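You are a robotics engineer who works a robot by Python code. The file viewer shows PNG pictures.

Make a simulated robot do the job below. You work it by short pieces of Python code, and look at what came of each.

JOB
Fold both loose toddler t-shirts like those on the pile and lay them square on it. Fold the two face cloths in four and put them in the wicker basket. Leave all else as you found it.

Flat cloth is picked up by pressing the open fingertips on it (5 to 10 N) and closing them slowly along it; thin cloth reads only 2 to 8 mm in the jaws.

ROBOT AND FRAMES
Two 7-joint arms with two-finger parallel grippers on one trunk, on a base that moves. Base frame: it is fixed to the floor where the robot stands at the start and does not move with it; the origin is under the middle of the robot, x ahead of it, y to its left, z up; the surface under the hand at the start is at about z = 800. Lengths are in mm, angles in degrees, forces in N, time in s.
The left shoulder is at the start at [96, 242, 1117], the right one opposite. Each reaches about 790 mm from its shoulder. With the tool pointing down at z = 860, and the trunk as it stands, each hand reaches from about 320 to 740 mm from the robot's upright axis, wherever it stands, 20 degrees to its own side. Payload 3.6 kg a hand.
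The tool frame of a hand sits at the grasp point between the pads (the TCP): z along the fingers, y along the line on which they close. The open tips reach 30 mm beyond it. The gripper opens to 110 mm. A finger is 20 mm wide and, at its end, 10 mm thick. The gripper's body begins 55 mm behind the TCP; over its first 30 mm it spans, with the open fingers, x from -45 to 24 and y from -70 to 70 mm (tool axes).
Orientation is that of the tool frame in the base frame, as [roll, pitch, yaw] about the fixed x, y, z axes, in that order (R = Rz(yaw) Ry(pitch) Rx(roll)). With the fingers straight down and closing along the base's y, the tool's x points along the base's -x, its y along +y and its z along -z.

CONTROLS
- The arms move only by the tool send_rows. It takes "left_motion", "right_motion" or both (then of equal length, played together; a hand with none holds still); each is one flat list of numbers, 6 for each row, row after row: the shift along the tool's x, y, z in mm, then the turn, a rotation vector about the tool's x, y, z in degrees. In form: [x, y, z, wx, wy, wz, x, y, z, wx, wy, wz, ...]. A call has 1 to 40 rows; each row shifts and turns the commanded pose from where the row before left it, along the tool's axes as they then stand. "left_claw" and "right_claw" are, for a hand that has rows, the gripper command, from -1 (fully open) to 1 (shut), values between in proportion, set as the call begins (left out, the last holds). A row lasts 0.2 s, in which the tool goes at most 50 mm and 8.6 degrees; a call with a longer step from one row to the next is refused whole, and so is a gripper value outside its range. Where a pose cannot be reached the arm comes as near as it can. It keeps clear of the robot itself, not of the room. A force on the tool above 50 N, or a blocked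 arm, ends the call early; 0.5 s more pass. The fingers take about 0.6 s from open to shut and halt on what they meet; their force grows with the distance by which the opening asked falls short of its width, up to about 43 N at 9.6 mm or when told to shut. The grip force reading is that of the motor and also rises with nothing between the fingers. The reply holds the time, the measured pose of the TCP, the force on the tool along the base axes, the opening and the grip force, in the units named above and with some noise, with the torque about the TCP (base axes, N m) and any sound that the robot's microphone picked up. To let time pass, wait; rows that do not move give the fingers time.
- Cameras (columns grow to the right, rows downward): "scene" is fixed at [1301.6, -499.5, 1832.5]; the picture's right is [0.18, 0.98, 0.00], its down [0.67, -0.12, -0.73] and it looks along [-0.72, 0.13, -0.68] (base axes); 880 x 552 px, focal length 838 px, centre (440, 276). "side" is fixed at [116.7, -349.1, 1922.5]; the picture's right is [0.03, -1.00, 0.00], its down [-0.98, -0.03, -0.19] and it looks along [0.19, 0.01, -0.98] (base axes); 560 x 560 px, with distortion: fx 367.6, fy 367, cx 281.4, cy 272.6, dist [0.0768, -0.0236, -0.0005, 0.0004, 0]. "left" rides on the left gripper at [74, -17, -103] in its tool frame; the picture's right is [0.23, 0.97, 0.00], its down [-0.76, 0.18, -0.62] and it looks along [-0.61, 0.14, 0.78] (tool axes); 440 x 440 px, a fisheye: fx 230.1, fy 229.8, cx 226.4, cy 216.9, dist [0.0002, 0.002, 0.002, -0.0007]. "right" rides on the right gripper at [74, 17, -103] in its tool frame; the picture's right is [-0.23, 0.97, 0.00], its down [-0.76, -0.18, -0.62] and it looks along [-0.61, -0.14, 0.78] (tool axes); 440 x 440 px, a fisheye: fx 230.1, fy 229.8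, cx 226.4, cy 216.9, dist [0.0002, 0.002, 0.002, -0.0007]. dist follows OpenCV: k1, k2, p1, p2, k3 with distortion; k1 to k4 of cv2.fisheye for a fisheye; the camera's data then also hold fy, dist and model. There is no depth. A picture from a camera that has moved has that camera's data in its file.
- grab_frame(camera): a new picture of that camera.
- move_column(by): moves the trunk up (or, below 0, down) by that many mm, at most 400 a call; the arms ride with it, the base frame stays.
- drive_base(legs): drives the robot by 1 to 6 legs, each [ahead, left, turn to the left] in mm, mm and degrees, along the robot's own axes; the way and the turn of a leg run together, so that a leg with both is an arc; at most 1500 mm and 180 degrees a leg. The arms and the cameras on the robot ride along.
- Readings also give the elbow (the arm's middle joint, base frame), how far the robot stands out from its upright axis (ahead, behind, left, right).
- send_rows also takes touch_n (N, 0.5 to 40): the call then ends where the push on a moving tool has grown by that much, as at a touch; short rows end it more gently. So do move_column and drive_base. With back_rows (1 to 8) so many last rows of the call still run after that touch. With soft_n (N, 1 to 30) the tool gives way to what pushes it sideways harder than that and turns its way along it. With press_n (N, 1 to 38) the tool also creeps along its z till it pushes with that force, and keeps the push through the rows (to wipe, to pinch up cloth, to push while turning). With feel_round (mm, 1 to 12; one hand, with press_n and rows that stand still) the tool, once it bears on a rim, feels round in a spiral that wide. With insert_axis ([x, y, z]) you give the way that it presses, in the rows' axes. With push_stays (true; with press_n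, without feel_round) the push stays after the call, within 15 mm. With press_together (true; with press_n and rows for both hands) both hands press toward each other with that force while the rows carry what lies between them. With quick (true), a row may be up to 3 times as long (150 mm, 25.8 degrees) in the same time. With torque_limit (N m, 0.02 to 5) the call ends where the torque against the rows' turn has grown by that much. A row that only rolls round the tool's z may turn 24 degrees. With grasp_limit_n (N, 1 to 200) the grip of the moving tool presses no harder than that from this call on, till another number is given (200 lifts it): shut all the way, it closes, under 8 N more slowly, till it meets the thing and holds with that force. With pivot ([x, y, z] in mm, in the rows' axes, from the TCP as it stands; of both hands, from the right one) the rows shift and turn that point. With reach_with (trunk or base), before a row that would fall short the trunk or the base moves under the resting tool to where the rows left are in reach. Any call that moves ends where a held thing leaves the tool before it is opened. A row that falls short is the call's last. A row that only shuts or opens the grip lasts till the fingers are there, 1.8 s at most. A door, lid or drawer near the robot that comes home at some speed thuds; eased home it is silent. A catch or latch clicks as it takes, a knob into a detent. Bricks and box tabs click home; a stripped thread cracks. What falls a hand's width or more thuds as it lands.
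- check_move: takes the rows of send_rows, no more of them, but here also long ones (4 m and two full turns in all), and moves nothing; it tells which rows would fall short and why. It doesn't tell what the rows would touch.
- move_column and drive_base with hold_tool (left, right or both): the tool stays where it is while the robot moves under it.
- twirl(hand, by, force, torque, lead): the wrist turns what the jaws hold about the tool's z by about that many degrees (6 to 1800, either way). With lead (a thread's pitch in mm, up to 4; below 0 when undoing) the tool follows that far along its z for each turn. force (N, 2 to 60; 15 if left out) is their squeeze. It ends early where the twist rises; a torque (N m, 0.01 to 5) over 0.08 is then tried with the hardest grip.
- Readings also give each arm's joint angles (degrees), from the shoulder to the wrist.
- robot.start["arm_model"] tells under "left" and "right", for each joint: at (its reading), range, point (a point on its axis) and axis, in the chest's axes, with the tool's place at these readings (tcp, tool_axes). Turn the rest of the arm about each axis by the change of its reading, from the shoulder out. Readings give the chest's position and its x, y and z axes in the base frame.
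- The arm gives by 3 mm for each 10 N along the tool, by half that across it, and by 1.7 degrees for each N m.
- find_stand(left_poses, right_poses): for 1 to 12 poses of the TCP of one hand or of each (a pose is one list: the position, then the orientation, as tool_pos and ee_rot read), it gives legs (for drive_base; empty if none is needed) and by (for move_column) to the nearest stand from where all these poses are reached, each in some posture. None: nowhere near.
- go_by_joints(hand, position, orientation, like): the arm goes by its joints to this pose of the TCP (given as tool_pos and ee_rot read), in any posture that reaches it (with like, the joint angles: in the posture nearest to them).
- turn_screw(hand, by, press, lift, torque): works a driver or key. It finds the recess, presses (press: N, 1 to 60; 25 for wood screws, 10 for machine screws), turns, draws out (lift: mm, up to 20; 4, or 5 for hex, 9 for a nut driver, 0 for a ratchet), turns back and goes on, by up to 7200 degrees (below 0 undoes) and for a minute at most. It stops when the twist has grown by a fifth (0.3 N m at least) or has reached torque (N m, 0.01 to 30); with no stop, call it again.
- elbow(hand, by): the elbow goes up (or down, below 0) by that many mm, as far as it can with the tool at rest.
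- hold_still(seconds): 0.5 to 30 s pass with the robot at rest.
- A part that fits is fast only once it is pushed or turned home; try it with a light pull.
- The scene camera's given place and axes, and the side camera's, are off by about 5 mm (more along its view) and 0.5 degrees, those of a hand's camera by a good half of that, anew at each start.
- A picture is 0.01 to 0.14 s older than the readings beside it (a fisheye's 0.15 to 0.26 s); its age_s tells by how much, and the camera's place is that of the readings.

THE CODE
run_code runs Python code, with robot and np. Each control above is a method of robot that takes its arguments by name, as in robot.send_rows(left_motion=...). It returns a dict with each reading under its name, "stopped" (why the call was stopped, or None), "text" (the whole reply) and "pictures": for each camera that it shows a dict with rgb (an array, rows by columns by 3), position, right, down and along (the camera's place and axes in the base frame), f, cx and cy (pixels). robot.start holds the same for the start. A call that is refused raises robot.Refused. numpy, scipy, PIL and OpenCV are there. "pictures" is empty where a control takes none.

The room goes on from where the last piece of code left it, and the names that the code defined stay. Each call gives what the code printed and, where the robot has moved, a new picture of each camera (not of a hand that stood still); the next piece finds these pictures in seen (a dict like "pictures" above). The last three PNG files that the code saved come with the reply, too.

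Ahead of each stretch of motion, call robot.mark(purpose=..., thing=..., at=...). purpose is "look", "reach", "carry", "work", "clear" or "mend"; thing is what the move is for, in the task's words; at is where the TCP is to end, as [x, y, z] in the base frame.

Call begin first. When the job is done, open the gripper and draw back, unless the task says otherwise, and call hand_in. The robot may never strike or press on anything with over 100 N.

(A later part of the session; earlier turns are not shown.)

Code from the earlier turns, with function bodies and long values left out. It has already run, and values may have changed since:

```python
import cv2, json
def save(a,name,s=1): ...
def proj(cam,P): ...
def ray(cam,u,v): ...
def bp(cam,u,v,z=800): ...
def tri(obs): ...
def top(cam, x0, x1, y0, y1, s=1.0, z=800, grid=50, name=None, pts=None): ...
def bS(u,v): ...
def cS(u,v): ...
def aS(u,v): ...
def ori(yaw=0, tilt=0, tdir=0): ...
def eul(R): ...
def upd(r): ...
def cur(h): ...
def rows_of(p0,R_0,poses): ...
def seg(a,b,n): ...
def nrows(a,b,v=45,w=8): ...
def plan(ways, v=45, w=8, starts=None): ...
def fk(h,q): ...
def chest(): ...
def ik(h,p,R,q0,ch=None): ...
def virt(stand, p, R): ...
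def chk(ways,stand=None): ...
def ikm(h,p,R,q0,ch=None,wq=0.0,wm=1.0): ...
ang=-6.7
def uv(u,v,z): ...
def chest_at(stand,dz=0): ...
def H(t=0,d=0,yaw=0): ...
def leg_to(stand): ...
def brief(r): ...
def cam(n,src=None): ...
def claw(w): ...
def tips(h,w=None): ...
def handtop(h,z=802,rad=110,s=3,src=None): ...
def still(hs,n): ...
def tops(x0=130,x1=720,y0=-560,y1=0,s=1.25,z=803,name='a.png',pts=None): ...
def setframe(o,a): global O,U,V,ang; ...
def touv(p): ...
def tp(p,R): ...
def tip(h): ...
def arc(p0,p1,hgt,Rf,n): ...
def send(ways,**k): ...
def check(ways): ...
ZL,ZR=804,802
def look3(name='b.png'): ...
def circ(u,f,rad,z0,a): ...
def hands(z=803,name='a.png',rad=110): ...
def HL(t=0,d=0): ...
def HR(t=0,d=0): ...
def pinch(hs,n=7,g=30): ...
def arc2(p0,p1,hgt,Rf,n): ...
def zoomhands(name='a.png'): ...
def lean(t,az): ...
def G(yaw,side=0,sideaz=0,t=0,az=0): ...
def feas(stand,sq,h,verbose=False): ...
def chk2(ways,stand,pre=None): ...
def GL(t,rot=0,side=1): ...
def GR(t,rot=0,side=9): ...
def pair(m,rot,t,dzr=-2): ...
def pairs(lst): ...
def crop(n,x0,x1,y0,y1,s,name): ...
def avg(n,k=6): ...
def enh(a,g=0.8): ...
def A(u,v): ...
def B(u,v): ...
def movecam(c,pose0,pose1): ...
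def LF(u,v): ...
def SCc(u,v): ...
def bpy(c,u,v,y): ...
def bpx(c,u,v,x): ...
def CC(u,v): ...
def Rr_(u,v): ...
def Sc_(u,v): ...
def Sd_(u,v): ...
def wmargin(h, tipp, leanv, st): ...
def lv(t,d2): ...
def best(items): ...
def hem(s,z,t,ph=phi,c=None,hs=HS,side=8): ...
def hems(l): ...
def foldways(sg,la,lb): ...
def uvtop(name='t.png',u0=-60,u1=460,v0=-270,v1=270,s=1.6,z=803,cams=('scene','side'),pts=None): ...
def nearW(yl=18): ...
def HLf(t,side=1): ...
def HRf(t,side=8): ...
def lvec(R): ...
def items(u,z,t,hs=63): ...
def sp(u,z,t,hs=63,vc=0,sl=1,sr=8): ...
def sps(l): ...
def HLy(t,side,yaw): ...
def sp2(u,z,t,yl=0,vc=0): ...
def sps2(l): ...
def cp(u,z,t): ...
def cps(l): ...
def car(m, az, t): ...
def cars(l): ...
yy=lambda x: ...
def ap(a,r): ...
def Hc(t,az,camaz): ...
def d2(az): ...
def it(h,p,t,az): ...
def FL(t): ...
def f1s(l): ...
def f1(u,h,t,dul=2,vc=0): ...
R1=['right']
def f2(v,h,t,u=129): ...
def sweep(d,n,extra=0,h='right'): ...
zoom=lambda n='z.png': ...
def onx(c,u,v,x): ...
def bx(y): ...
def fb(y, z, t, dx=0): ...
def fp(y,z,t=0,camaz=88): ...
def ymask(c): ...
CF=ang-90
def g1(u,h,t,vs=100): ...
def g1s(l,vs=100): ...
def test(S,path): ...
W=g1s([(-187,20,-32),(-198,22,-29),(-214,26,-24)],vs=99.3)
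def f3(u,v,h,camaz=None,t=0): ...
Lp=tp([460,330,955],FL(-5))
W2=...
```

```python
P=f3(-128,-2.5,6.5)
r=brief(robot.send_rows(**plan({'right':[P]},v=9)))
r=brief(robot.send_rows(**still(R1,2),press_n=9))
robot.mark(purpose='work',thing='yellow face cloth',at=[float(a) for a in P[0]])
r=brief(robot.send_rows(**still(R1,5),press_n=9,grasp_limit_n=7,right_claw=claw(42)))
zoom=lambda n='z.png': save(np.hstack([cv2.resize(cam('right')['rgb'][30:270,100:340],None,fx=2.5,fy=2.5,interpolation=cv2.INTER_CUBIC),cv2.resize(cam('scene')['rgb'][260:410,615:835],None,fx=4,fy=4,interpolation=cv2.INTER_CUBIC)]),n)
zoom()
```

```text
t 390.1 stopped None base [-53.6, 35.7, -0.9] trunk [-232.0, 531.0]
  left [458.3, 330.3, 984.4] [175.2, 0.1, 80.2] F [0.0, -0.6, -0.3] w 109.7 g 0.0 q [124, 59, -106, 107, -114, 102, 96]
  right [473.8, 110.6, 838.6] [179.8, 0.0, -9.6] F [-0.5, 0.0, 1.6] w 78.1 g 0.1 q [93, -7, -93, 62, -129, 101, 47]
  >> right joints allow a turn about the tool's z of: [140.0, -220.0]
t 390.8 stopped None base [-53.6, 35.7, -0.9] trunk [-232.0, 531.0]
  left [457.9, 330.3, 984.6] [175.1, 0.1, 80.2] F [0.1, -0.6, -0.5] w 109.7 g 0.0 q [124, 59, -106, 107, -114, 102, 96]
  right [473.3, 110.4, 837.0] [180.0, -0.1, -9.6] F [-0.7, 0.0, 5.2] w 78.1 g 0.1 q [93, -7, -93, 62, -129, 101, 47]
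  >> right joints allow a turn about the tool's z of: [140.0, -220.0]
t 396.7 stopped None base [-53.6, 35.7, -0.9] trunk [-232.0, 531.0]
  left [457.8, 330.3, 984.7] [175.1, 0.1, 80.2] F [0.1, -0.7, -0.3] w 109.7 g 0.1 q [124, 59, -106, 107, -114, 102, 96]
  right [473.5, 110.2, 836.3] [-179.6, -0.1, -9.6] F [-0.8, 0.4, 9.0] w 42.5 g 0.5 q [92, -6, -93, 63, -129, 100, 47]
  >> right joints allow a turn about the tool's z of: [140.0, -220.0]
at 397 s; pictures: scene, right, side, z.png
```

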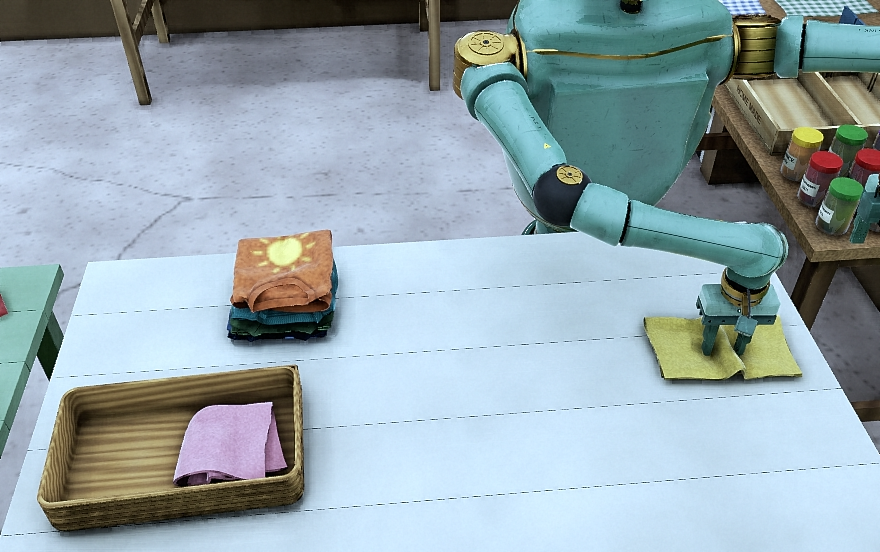

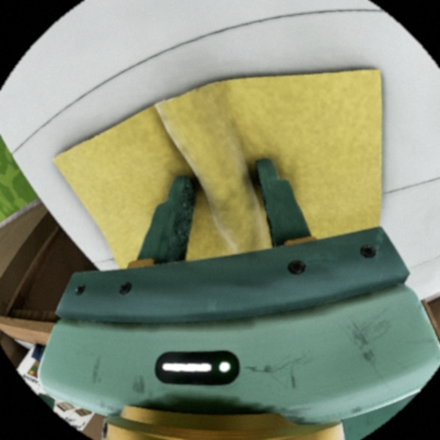

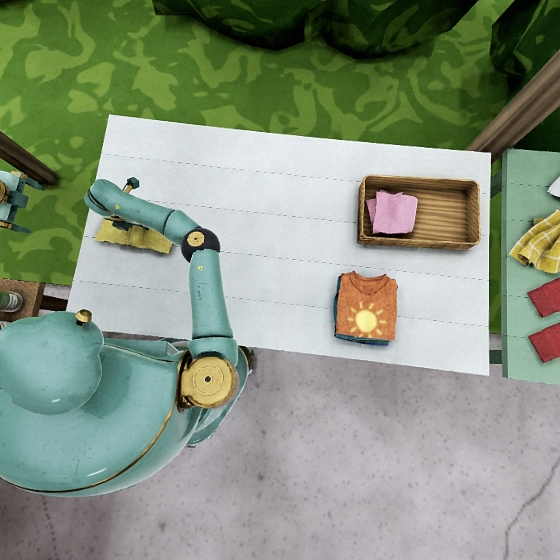

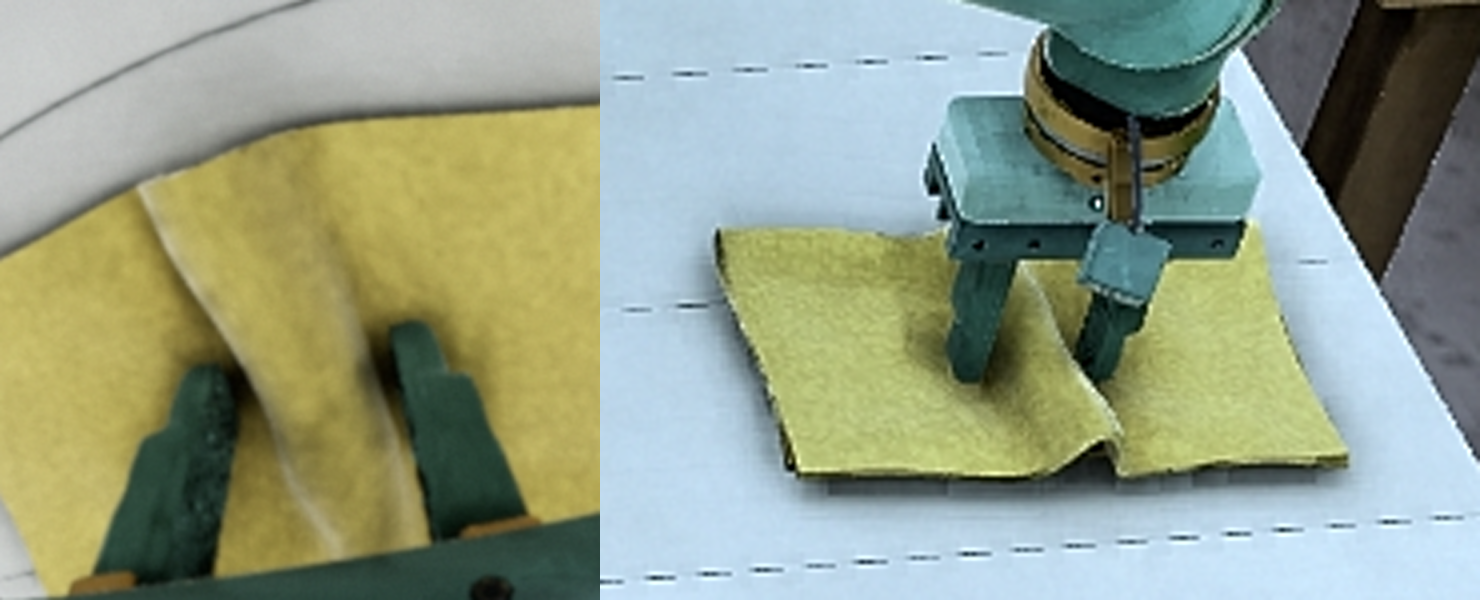

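```python
r=brief(robot.send_rows(**still(R1,5),press_n=9,grasp_limit_n=25,right_claw=1))
zoom()
```

```text
t 399.1 stopped None base [-53.6, 35.7, -0.9] trunk [-232.0, 531.0]
  left [457.9, 330.4, 984.5] [175.1, 0.1, 80.2] F [-0.1, -0.5, -0.1] w 109.7 g 0.1 q [124, 59, -106, 107, -114, 102, 96]
  right [473.4, 110.0, 836.3] [-179.8, -0.2, -9.4] F [0.7, -1.6, 8.8] w 15.8 g 22.1 q [92, -6, -93, 62, -129, 100, 47]
  >> right joints allow a turn about the tool's z of: [140.0, -220.0]
at 399 s; pictures: scene, right, side, z.png
```

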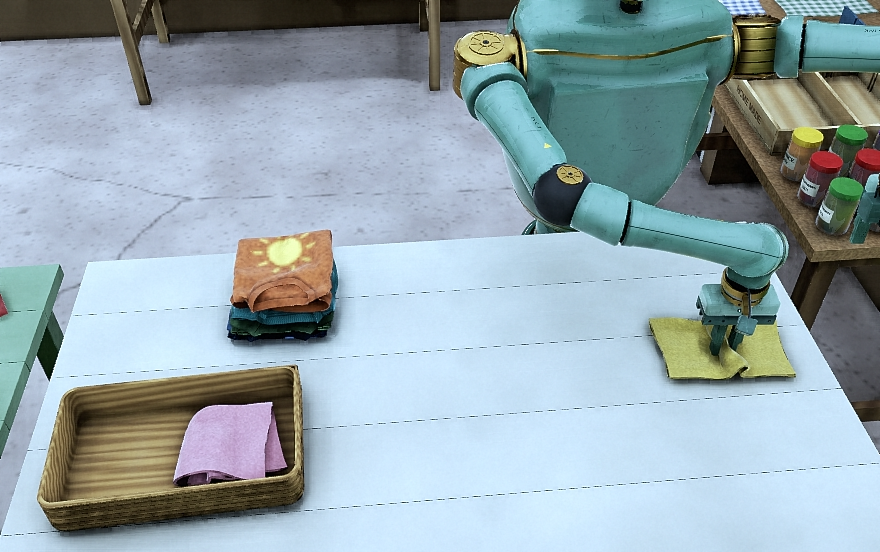

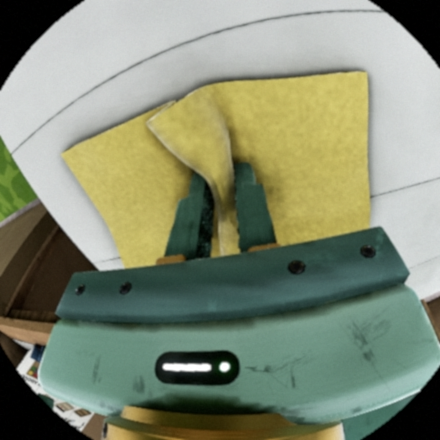

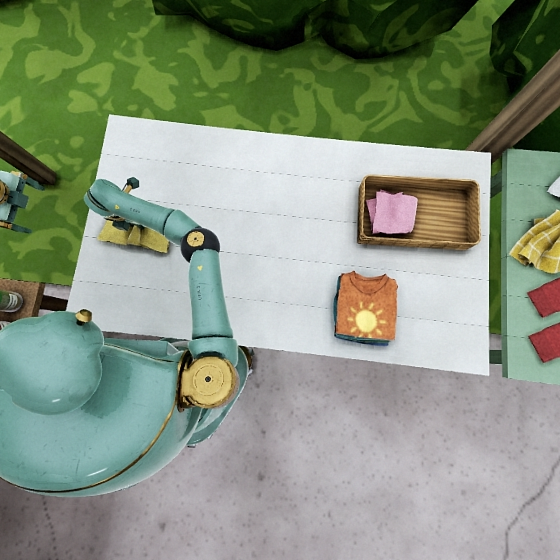

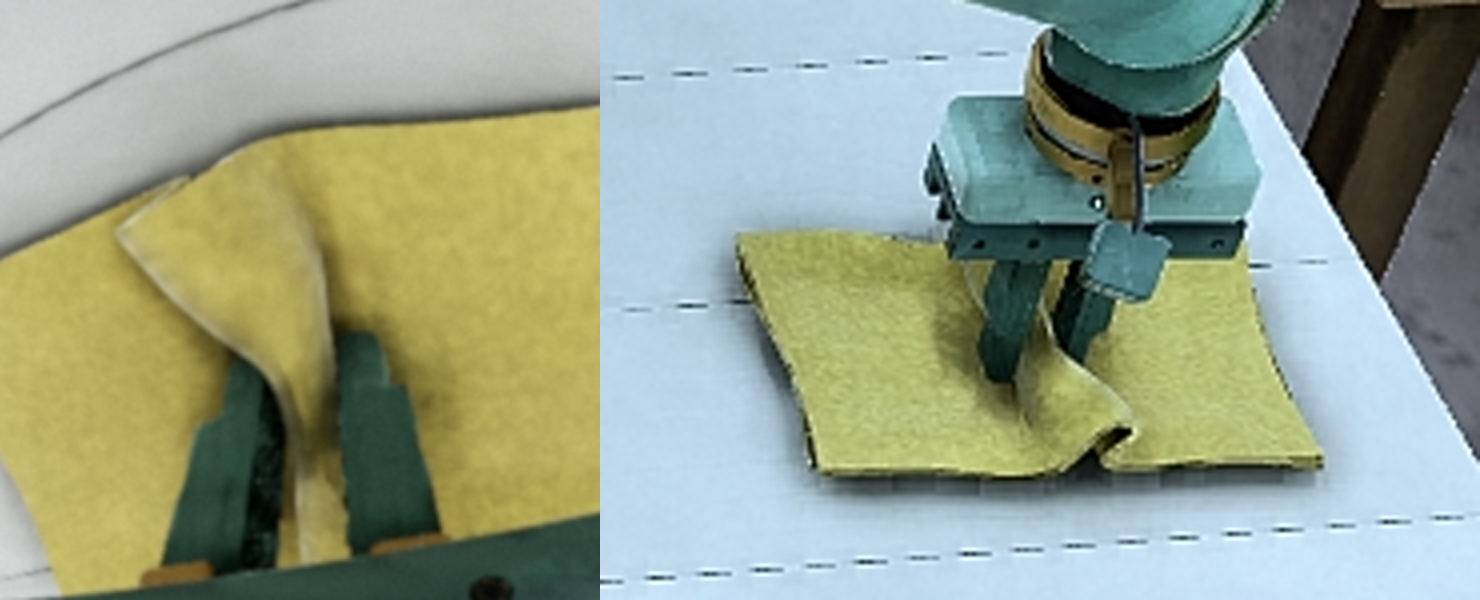

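```python
P=f3(-128,-2.5,128)
robot.mark(purpose='work',thing='yellow face cloth',at=[float(a) for a in P[0]])
r=brief(robot.send_rows(**plan({'right':[f3(-128,-2.5,25),P]},v=[9,18])))
crop('scene',620,860,210,410,4,'c.png')
```

```text
t 401.5 stopped None base [-53.6, 35.7, -0.9] trunk [-233.0, 530.0]
  left [458.4, 330.6, 984.1] [175.2, 0.1, 80.2] F [0.0, -0.5, -0.2] w 109.7 g 0.0 q [124, 59, -106, 107, -114, 102, 96]
  right [473.6, 110.2, 956.5] [179.8, 0.2, -9.8] F [-0.1, 0.5, -0.3] w 10.8 g 23.9 q [106, -6, -90, 65, -122, 112, 43]
  >> right joints allow a turn about the tool's z of: [140.0, -220.0]
at 401 s; pictures: scene, right, side, c.png
```

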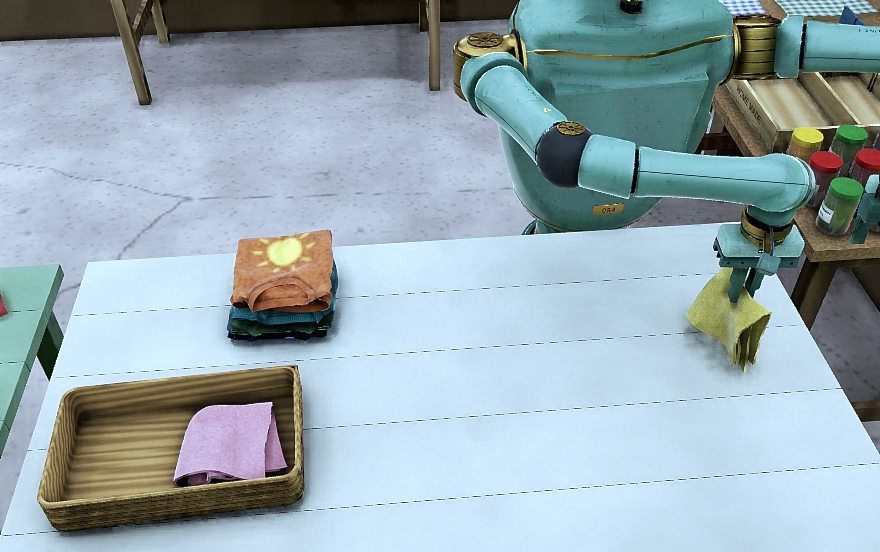

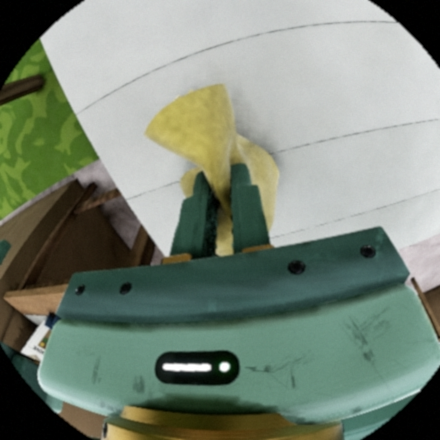

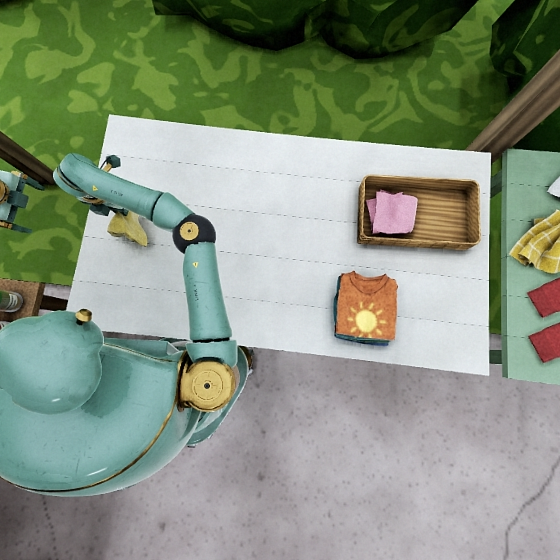

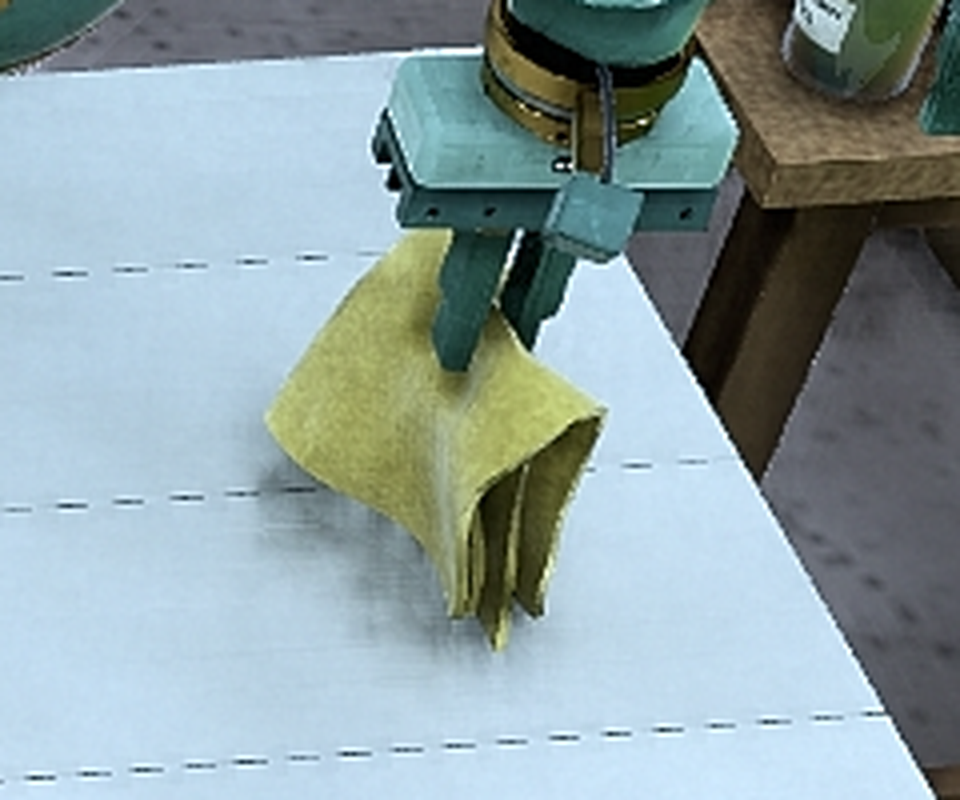

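```python
Sb2=(-84,-520,0)
def fy(y,z,t,dx=3): return fb(y,z,-t,dx)
wy=[tp([495,-530,988],Hc(0,0,-6)),fy(-860,992,8),fy(-935,978,18),fy(-952,945,25),fy(-936,922,30),fy(-886,903,36),fy(-846,878,40),fy(-810,853,41),fy(-787,835,41),fy(-750,880,35),fy(-700,960,10)]
t=chk2({'right':wy},Sb2); print(t)
assert 'every row' in t
robot.mark(purpose='carry',thing='yellow face cloth',at=[float(a) for a in fy(-787,835,41)[0]])
r=brief(robot.drive_base(legs=[leg_to(Sb2)]))
crop('scene',20,480,200,545,2.6,'c.png')
```

```text
every row is in reach
t 407.5 stopped None base [-87.4, -527.8, -0.3] trunk [-233.0, 530.0]
  left [422.1, -229.4, 984.5] [175.2, 0.1, 80.9] F [0.3, -0.6, -0.2] w 109.7 g 0.0 q [124, 59, -106, 107, -114, 102, 96]
  right [440.6, -449.3, 956.3] [179.9, 0.2, -9.1] F [-0.1, 0.0, -0.2] w 10.8 g 24.1 q [106, -6, -90, 64, -122, 112, 43]
at 408 s; pictures: scene, right, left, side, c.png
```

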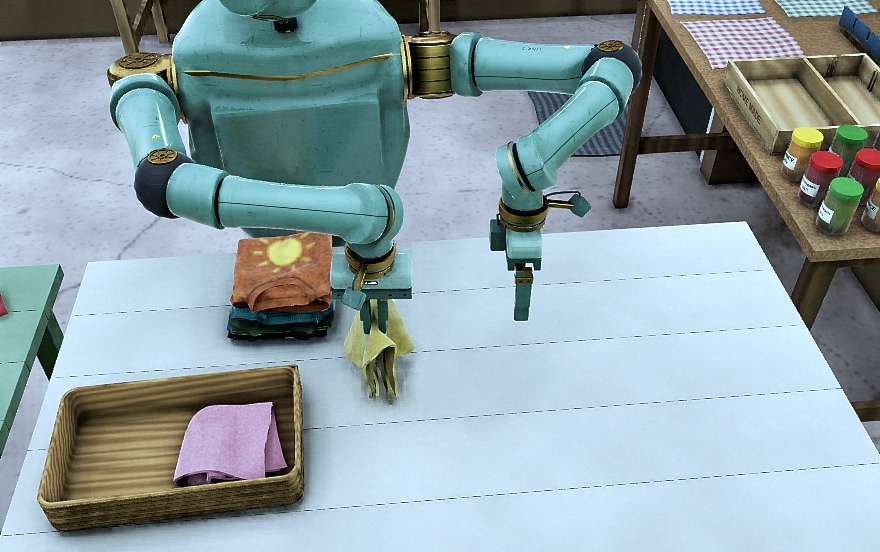

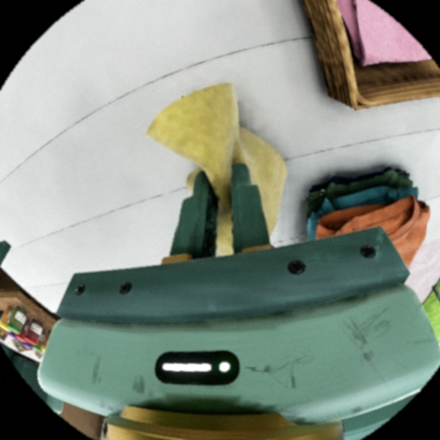

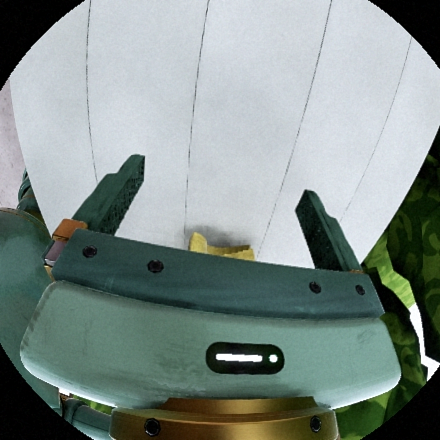

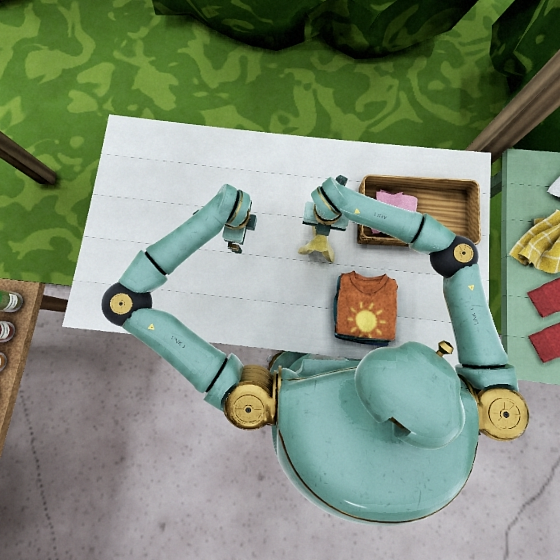

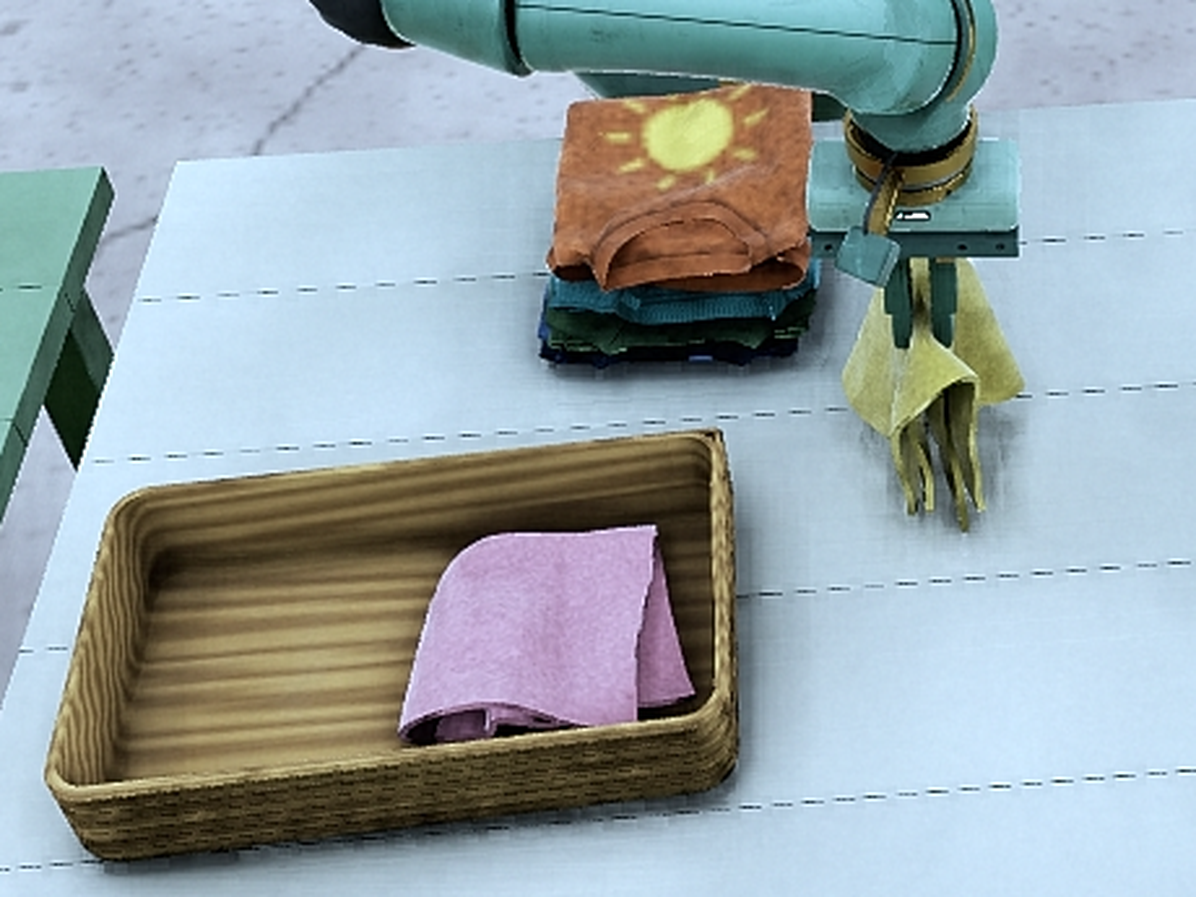

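```python
print(tri([(cam('scene'),61,264.5),(cam('side'),503,377)]))
wy=[tp([490,-505,990],Hc(0,0,-6)),fy(-860,994,10),fy(-945,982,22),fy(-970,950,28),fy(-945,922,32),fy(-888,903,37),fy(-848,880,40)]
t=chk({'right':wy}); print(t); assert 'every row' in t
kw=plan({'right':wy},v=[32,45,32,20,18,17,14],w=5); print(len(kw['right_motion'])//6)
r=brief(robot.send_rows(**kw))
crop('scene',0,300,290,545,3.6,'c.png')
save(cam('right')['rgb'][0:280,90:370],'d.png',3)
```

```text
(array([  52.53749334, -992.34747607,  796.10595301]), [2.2, 2.2])
every row is in reach
29
t 416.4 stopped None base [-87.4, -527.8, -0.3] trunk [-233.0, 530.0]
  left [422.1, -229.1, 984.4] [175.2, 0.1, 80.9] F [0.3, -0.4, -0.1] w 109.7 g 0.1 q [124, 59, -106, 107, -114, 102, 96]
  right [531.7, -828.0, 903.3] [140.0, 0.0, -2.0] F [1.3, -0.5, 0.8] w 8.7 g 23.0 q [112, 20, -122, 67, -138, 118, 6]
  >> right joints allow a turn about the tool's z of: [180.0, -180.0]
at 417 s; pictures: scene, right, side, c.png, d.png
```

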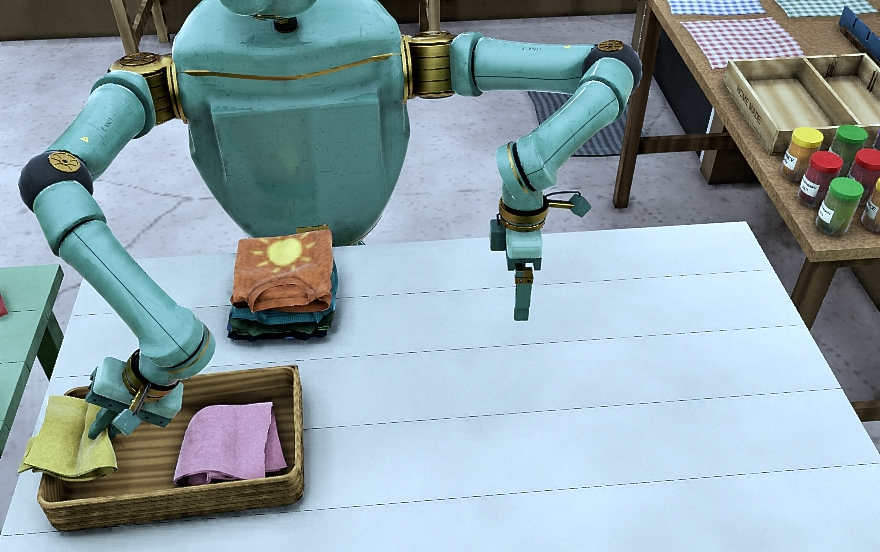

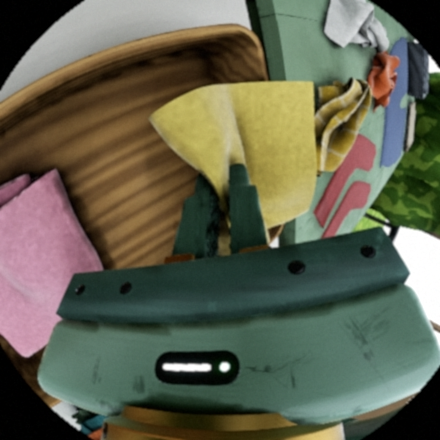

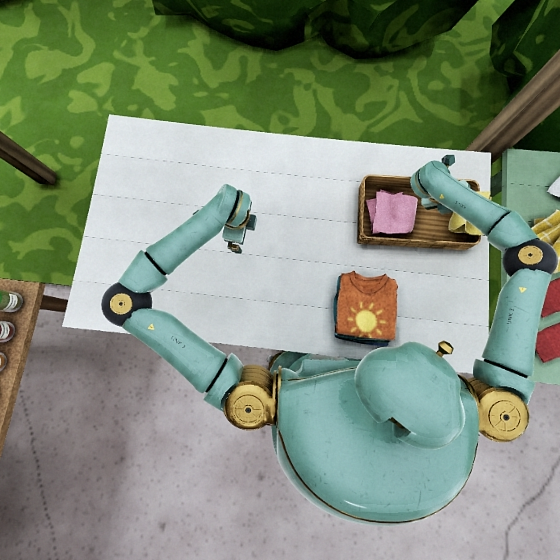

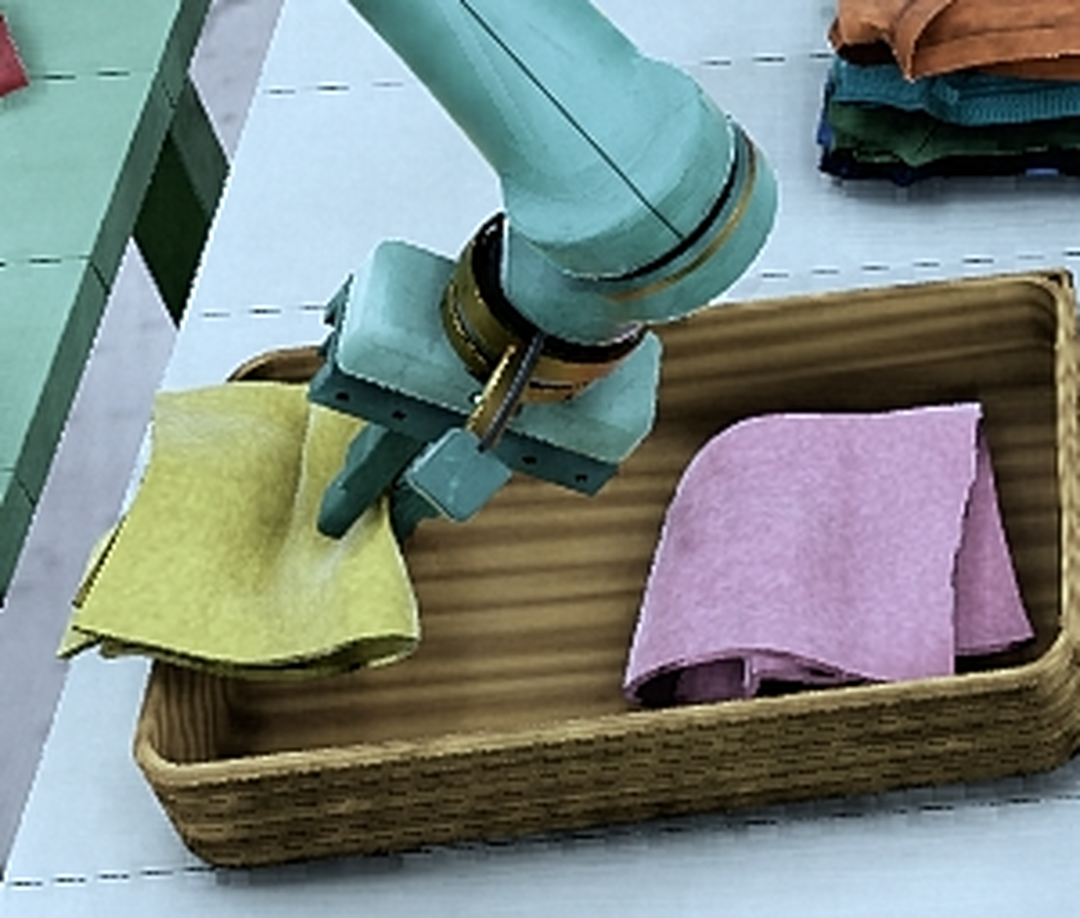

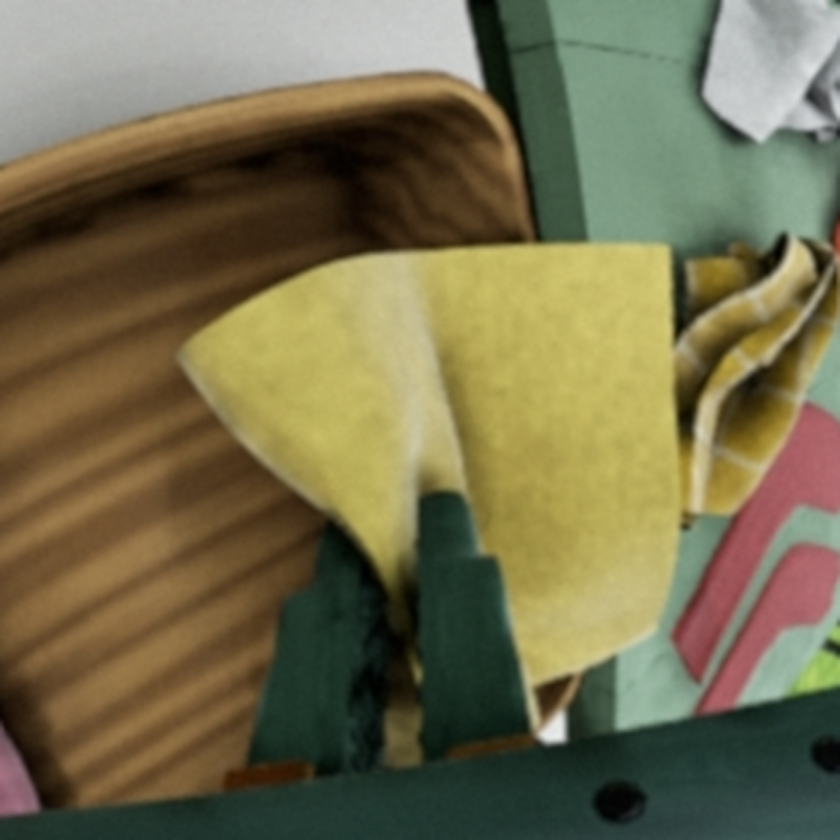

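```python
wy=[fy(-815,855,41,5),fy(-785,836,41,6)]
r=brief(robot.send_rows(**plan({'right':wy},v=[12,9],w=4)))
crop('scene',0,300,290,545,3.6,'c.png')
save(cam('right')['rgb'][0:280,90:370],'d.png',3)
tops(420,650,-940,-700,2.8,818,'a.png')
```

```text
t 418.8 stopped None base [-87.4, -527.8, -0.3] trunk [-233.0, 530.0]
  left [422.3, -228.9, 984.2] [175.2, 0.1, 80.9] F [0.4, -0.4, -0.3] w 109.7 g 0.0 q [124, 59, -106, 107, -114, 102, 96]
  right [537.1, -765.7, 858.0] [138.9, 0.1, -2.1] F [1.8, -0.2, 0.6] w 8.7 g 23.5 q [104, 9, -122, 55, -138, 118, 8]
  >> right joints allow a turn about the tool's z of: [170.0, -190.0]
at 419 s; pictures: scene, right, side, c.png, d.png, a.png
```

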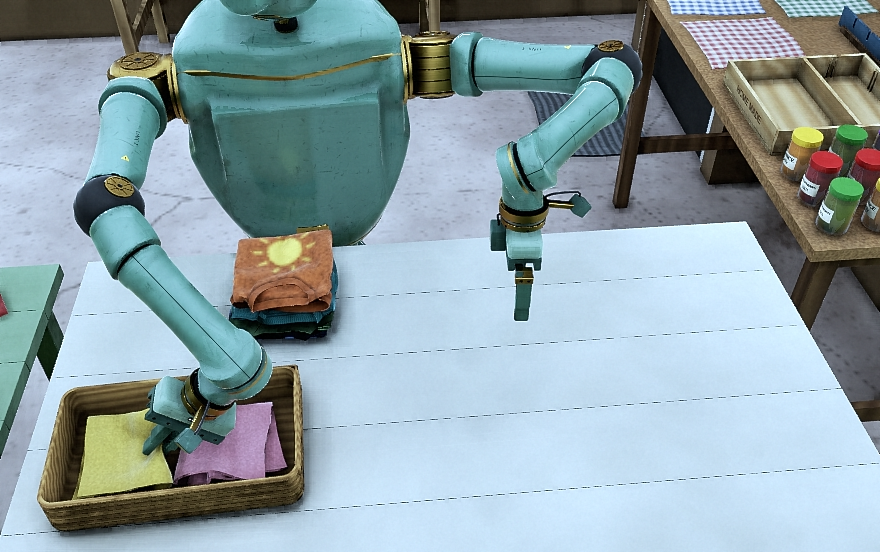

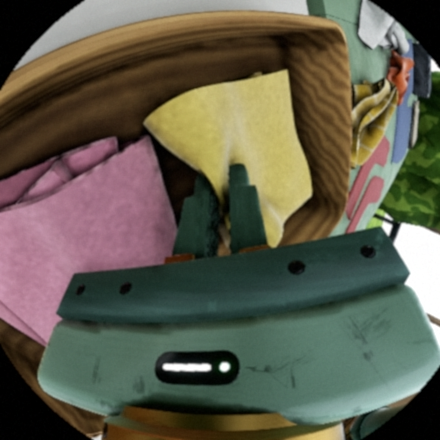

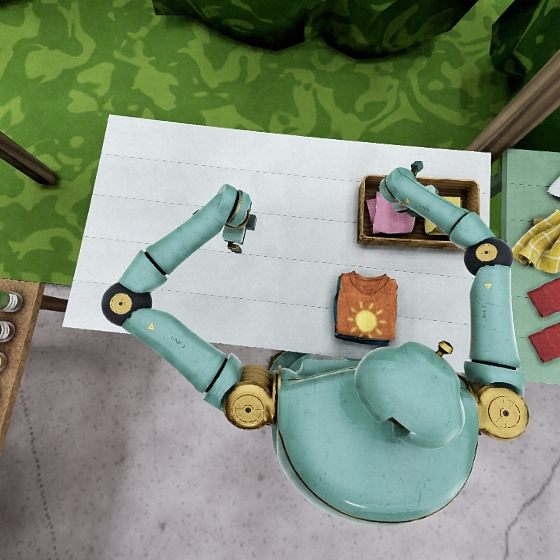

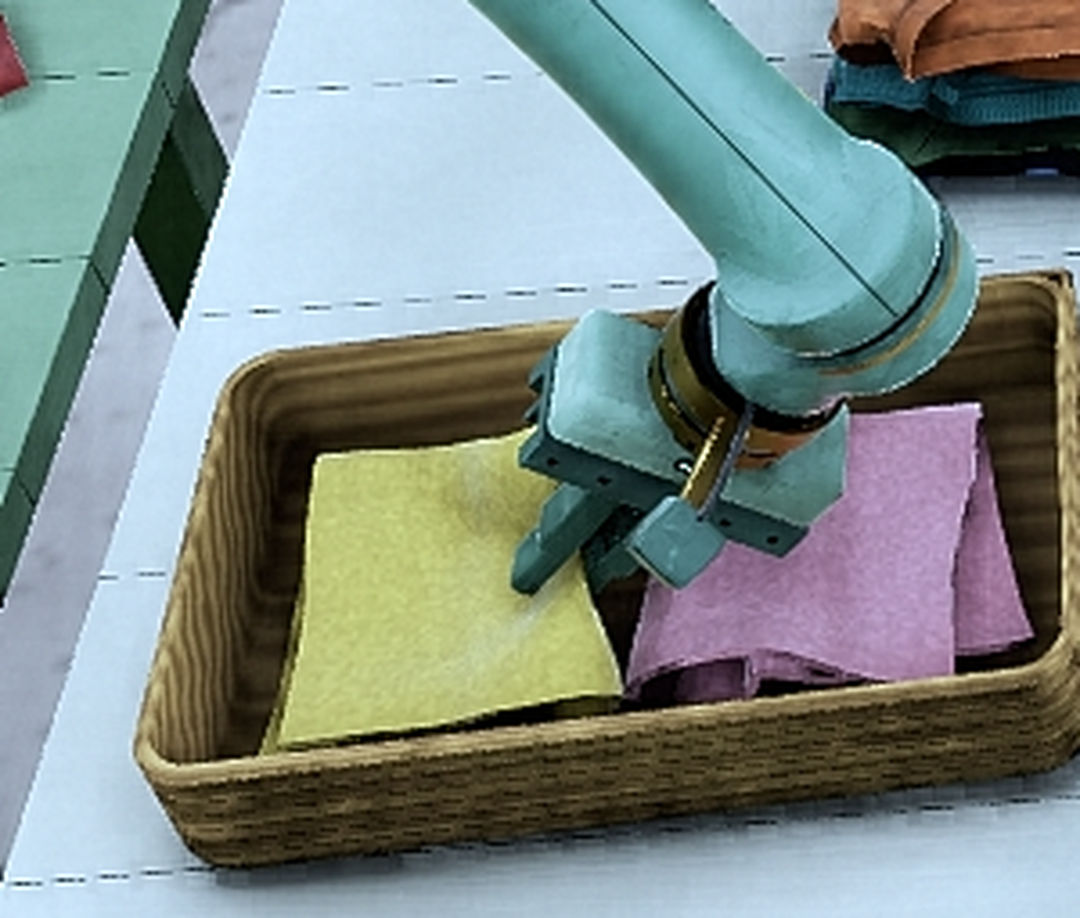

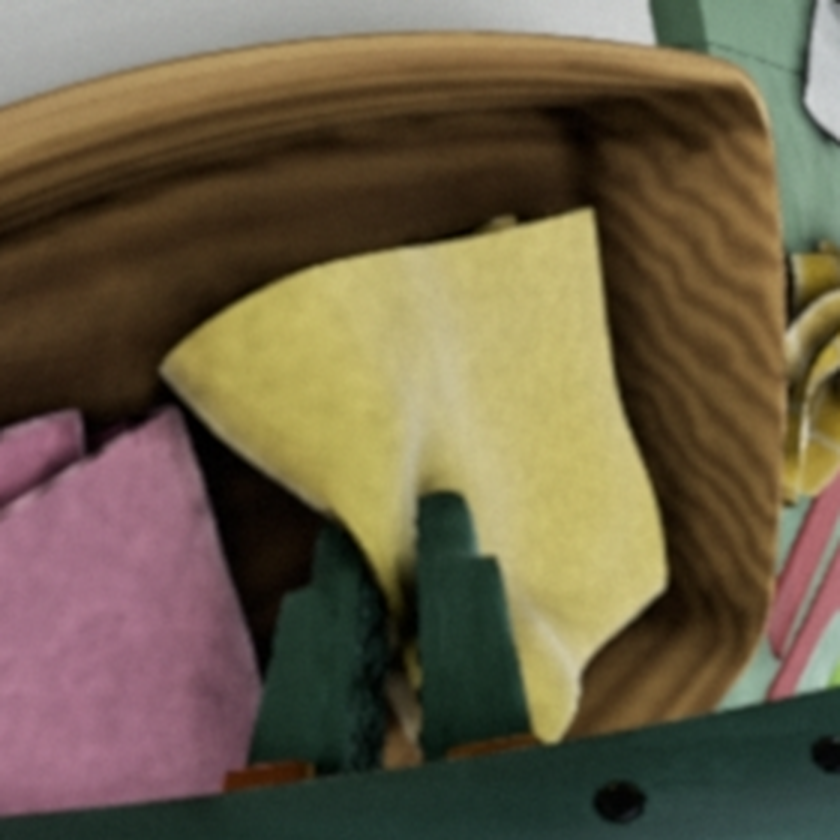

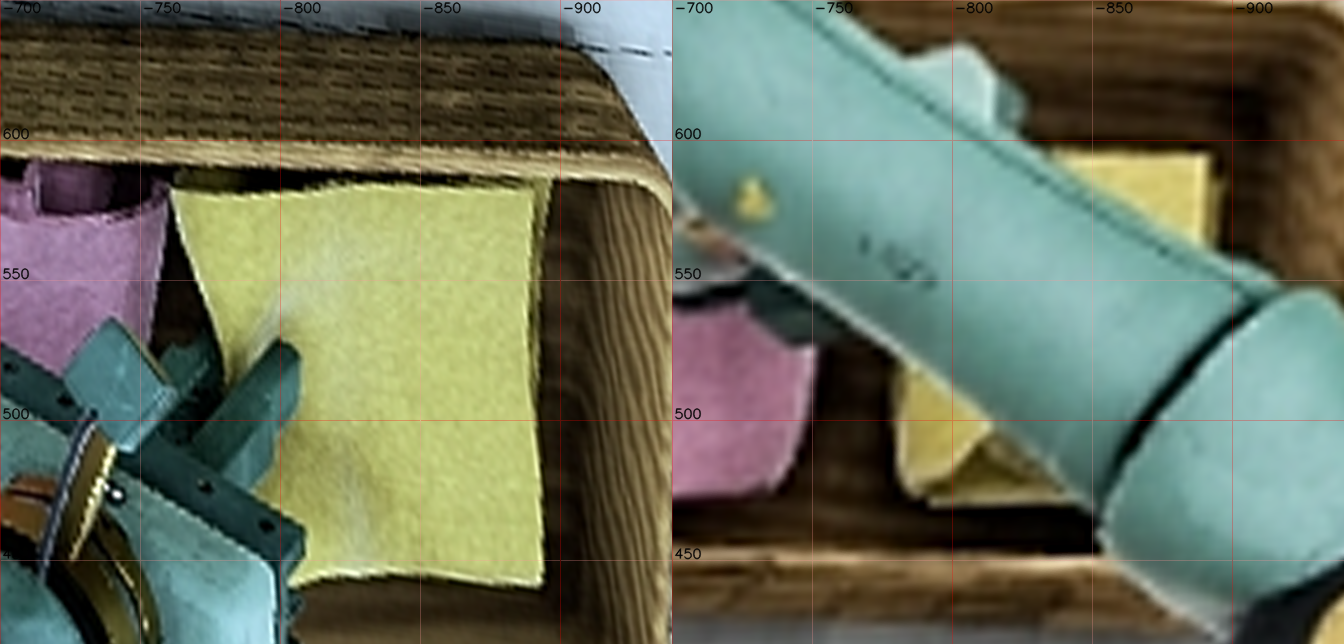

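```python
wy=[fy(-784,837,41,6),fy(-781,839,41,6),fy(-768,849,41,6),fy(-748,866,38,6)]
robot.mark(purpose='clear',thing='yellow face cloth',at=[float(a) for a in wy[-1][0]])
r=brief(robot.send_rows(**plan({'right':wy},v=[3,4,9,14],w=4),right_claw=claw(27)))
crop('scene',0,300,290,545,3.6,'c.png')
save(cam('right')['rgb'][0:280,90:370],'d.png',3)
```

```text
t 420.5 stopped None base [-87.4, -527.8, -0.3] trunk [-233.0, 530.0]
  left [422.1, -229.0, 984.3] [175.2, 0.1, 80.9] F [0.2, -0.4, -0.5] w 109.7 g 0.0 q [124, 59, -106, 107, -114, 102, 96]
  right [537.6, -729.4, 890.6] [142.0, 0.0, -1.6] F [1.3, 0.4, 1.0] w 26.7 g 0.0 q [108, 6, -120, 55, -135, 121, 7]
  >> right joints allow a turn about the tool's z of: [170.0, -180.0]
at 420 s; pictures: scene, right, side, c.png, d.png
```

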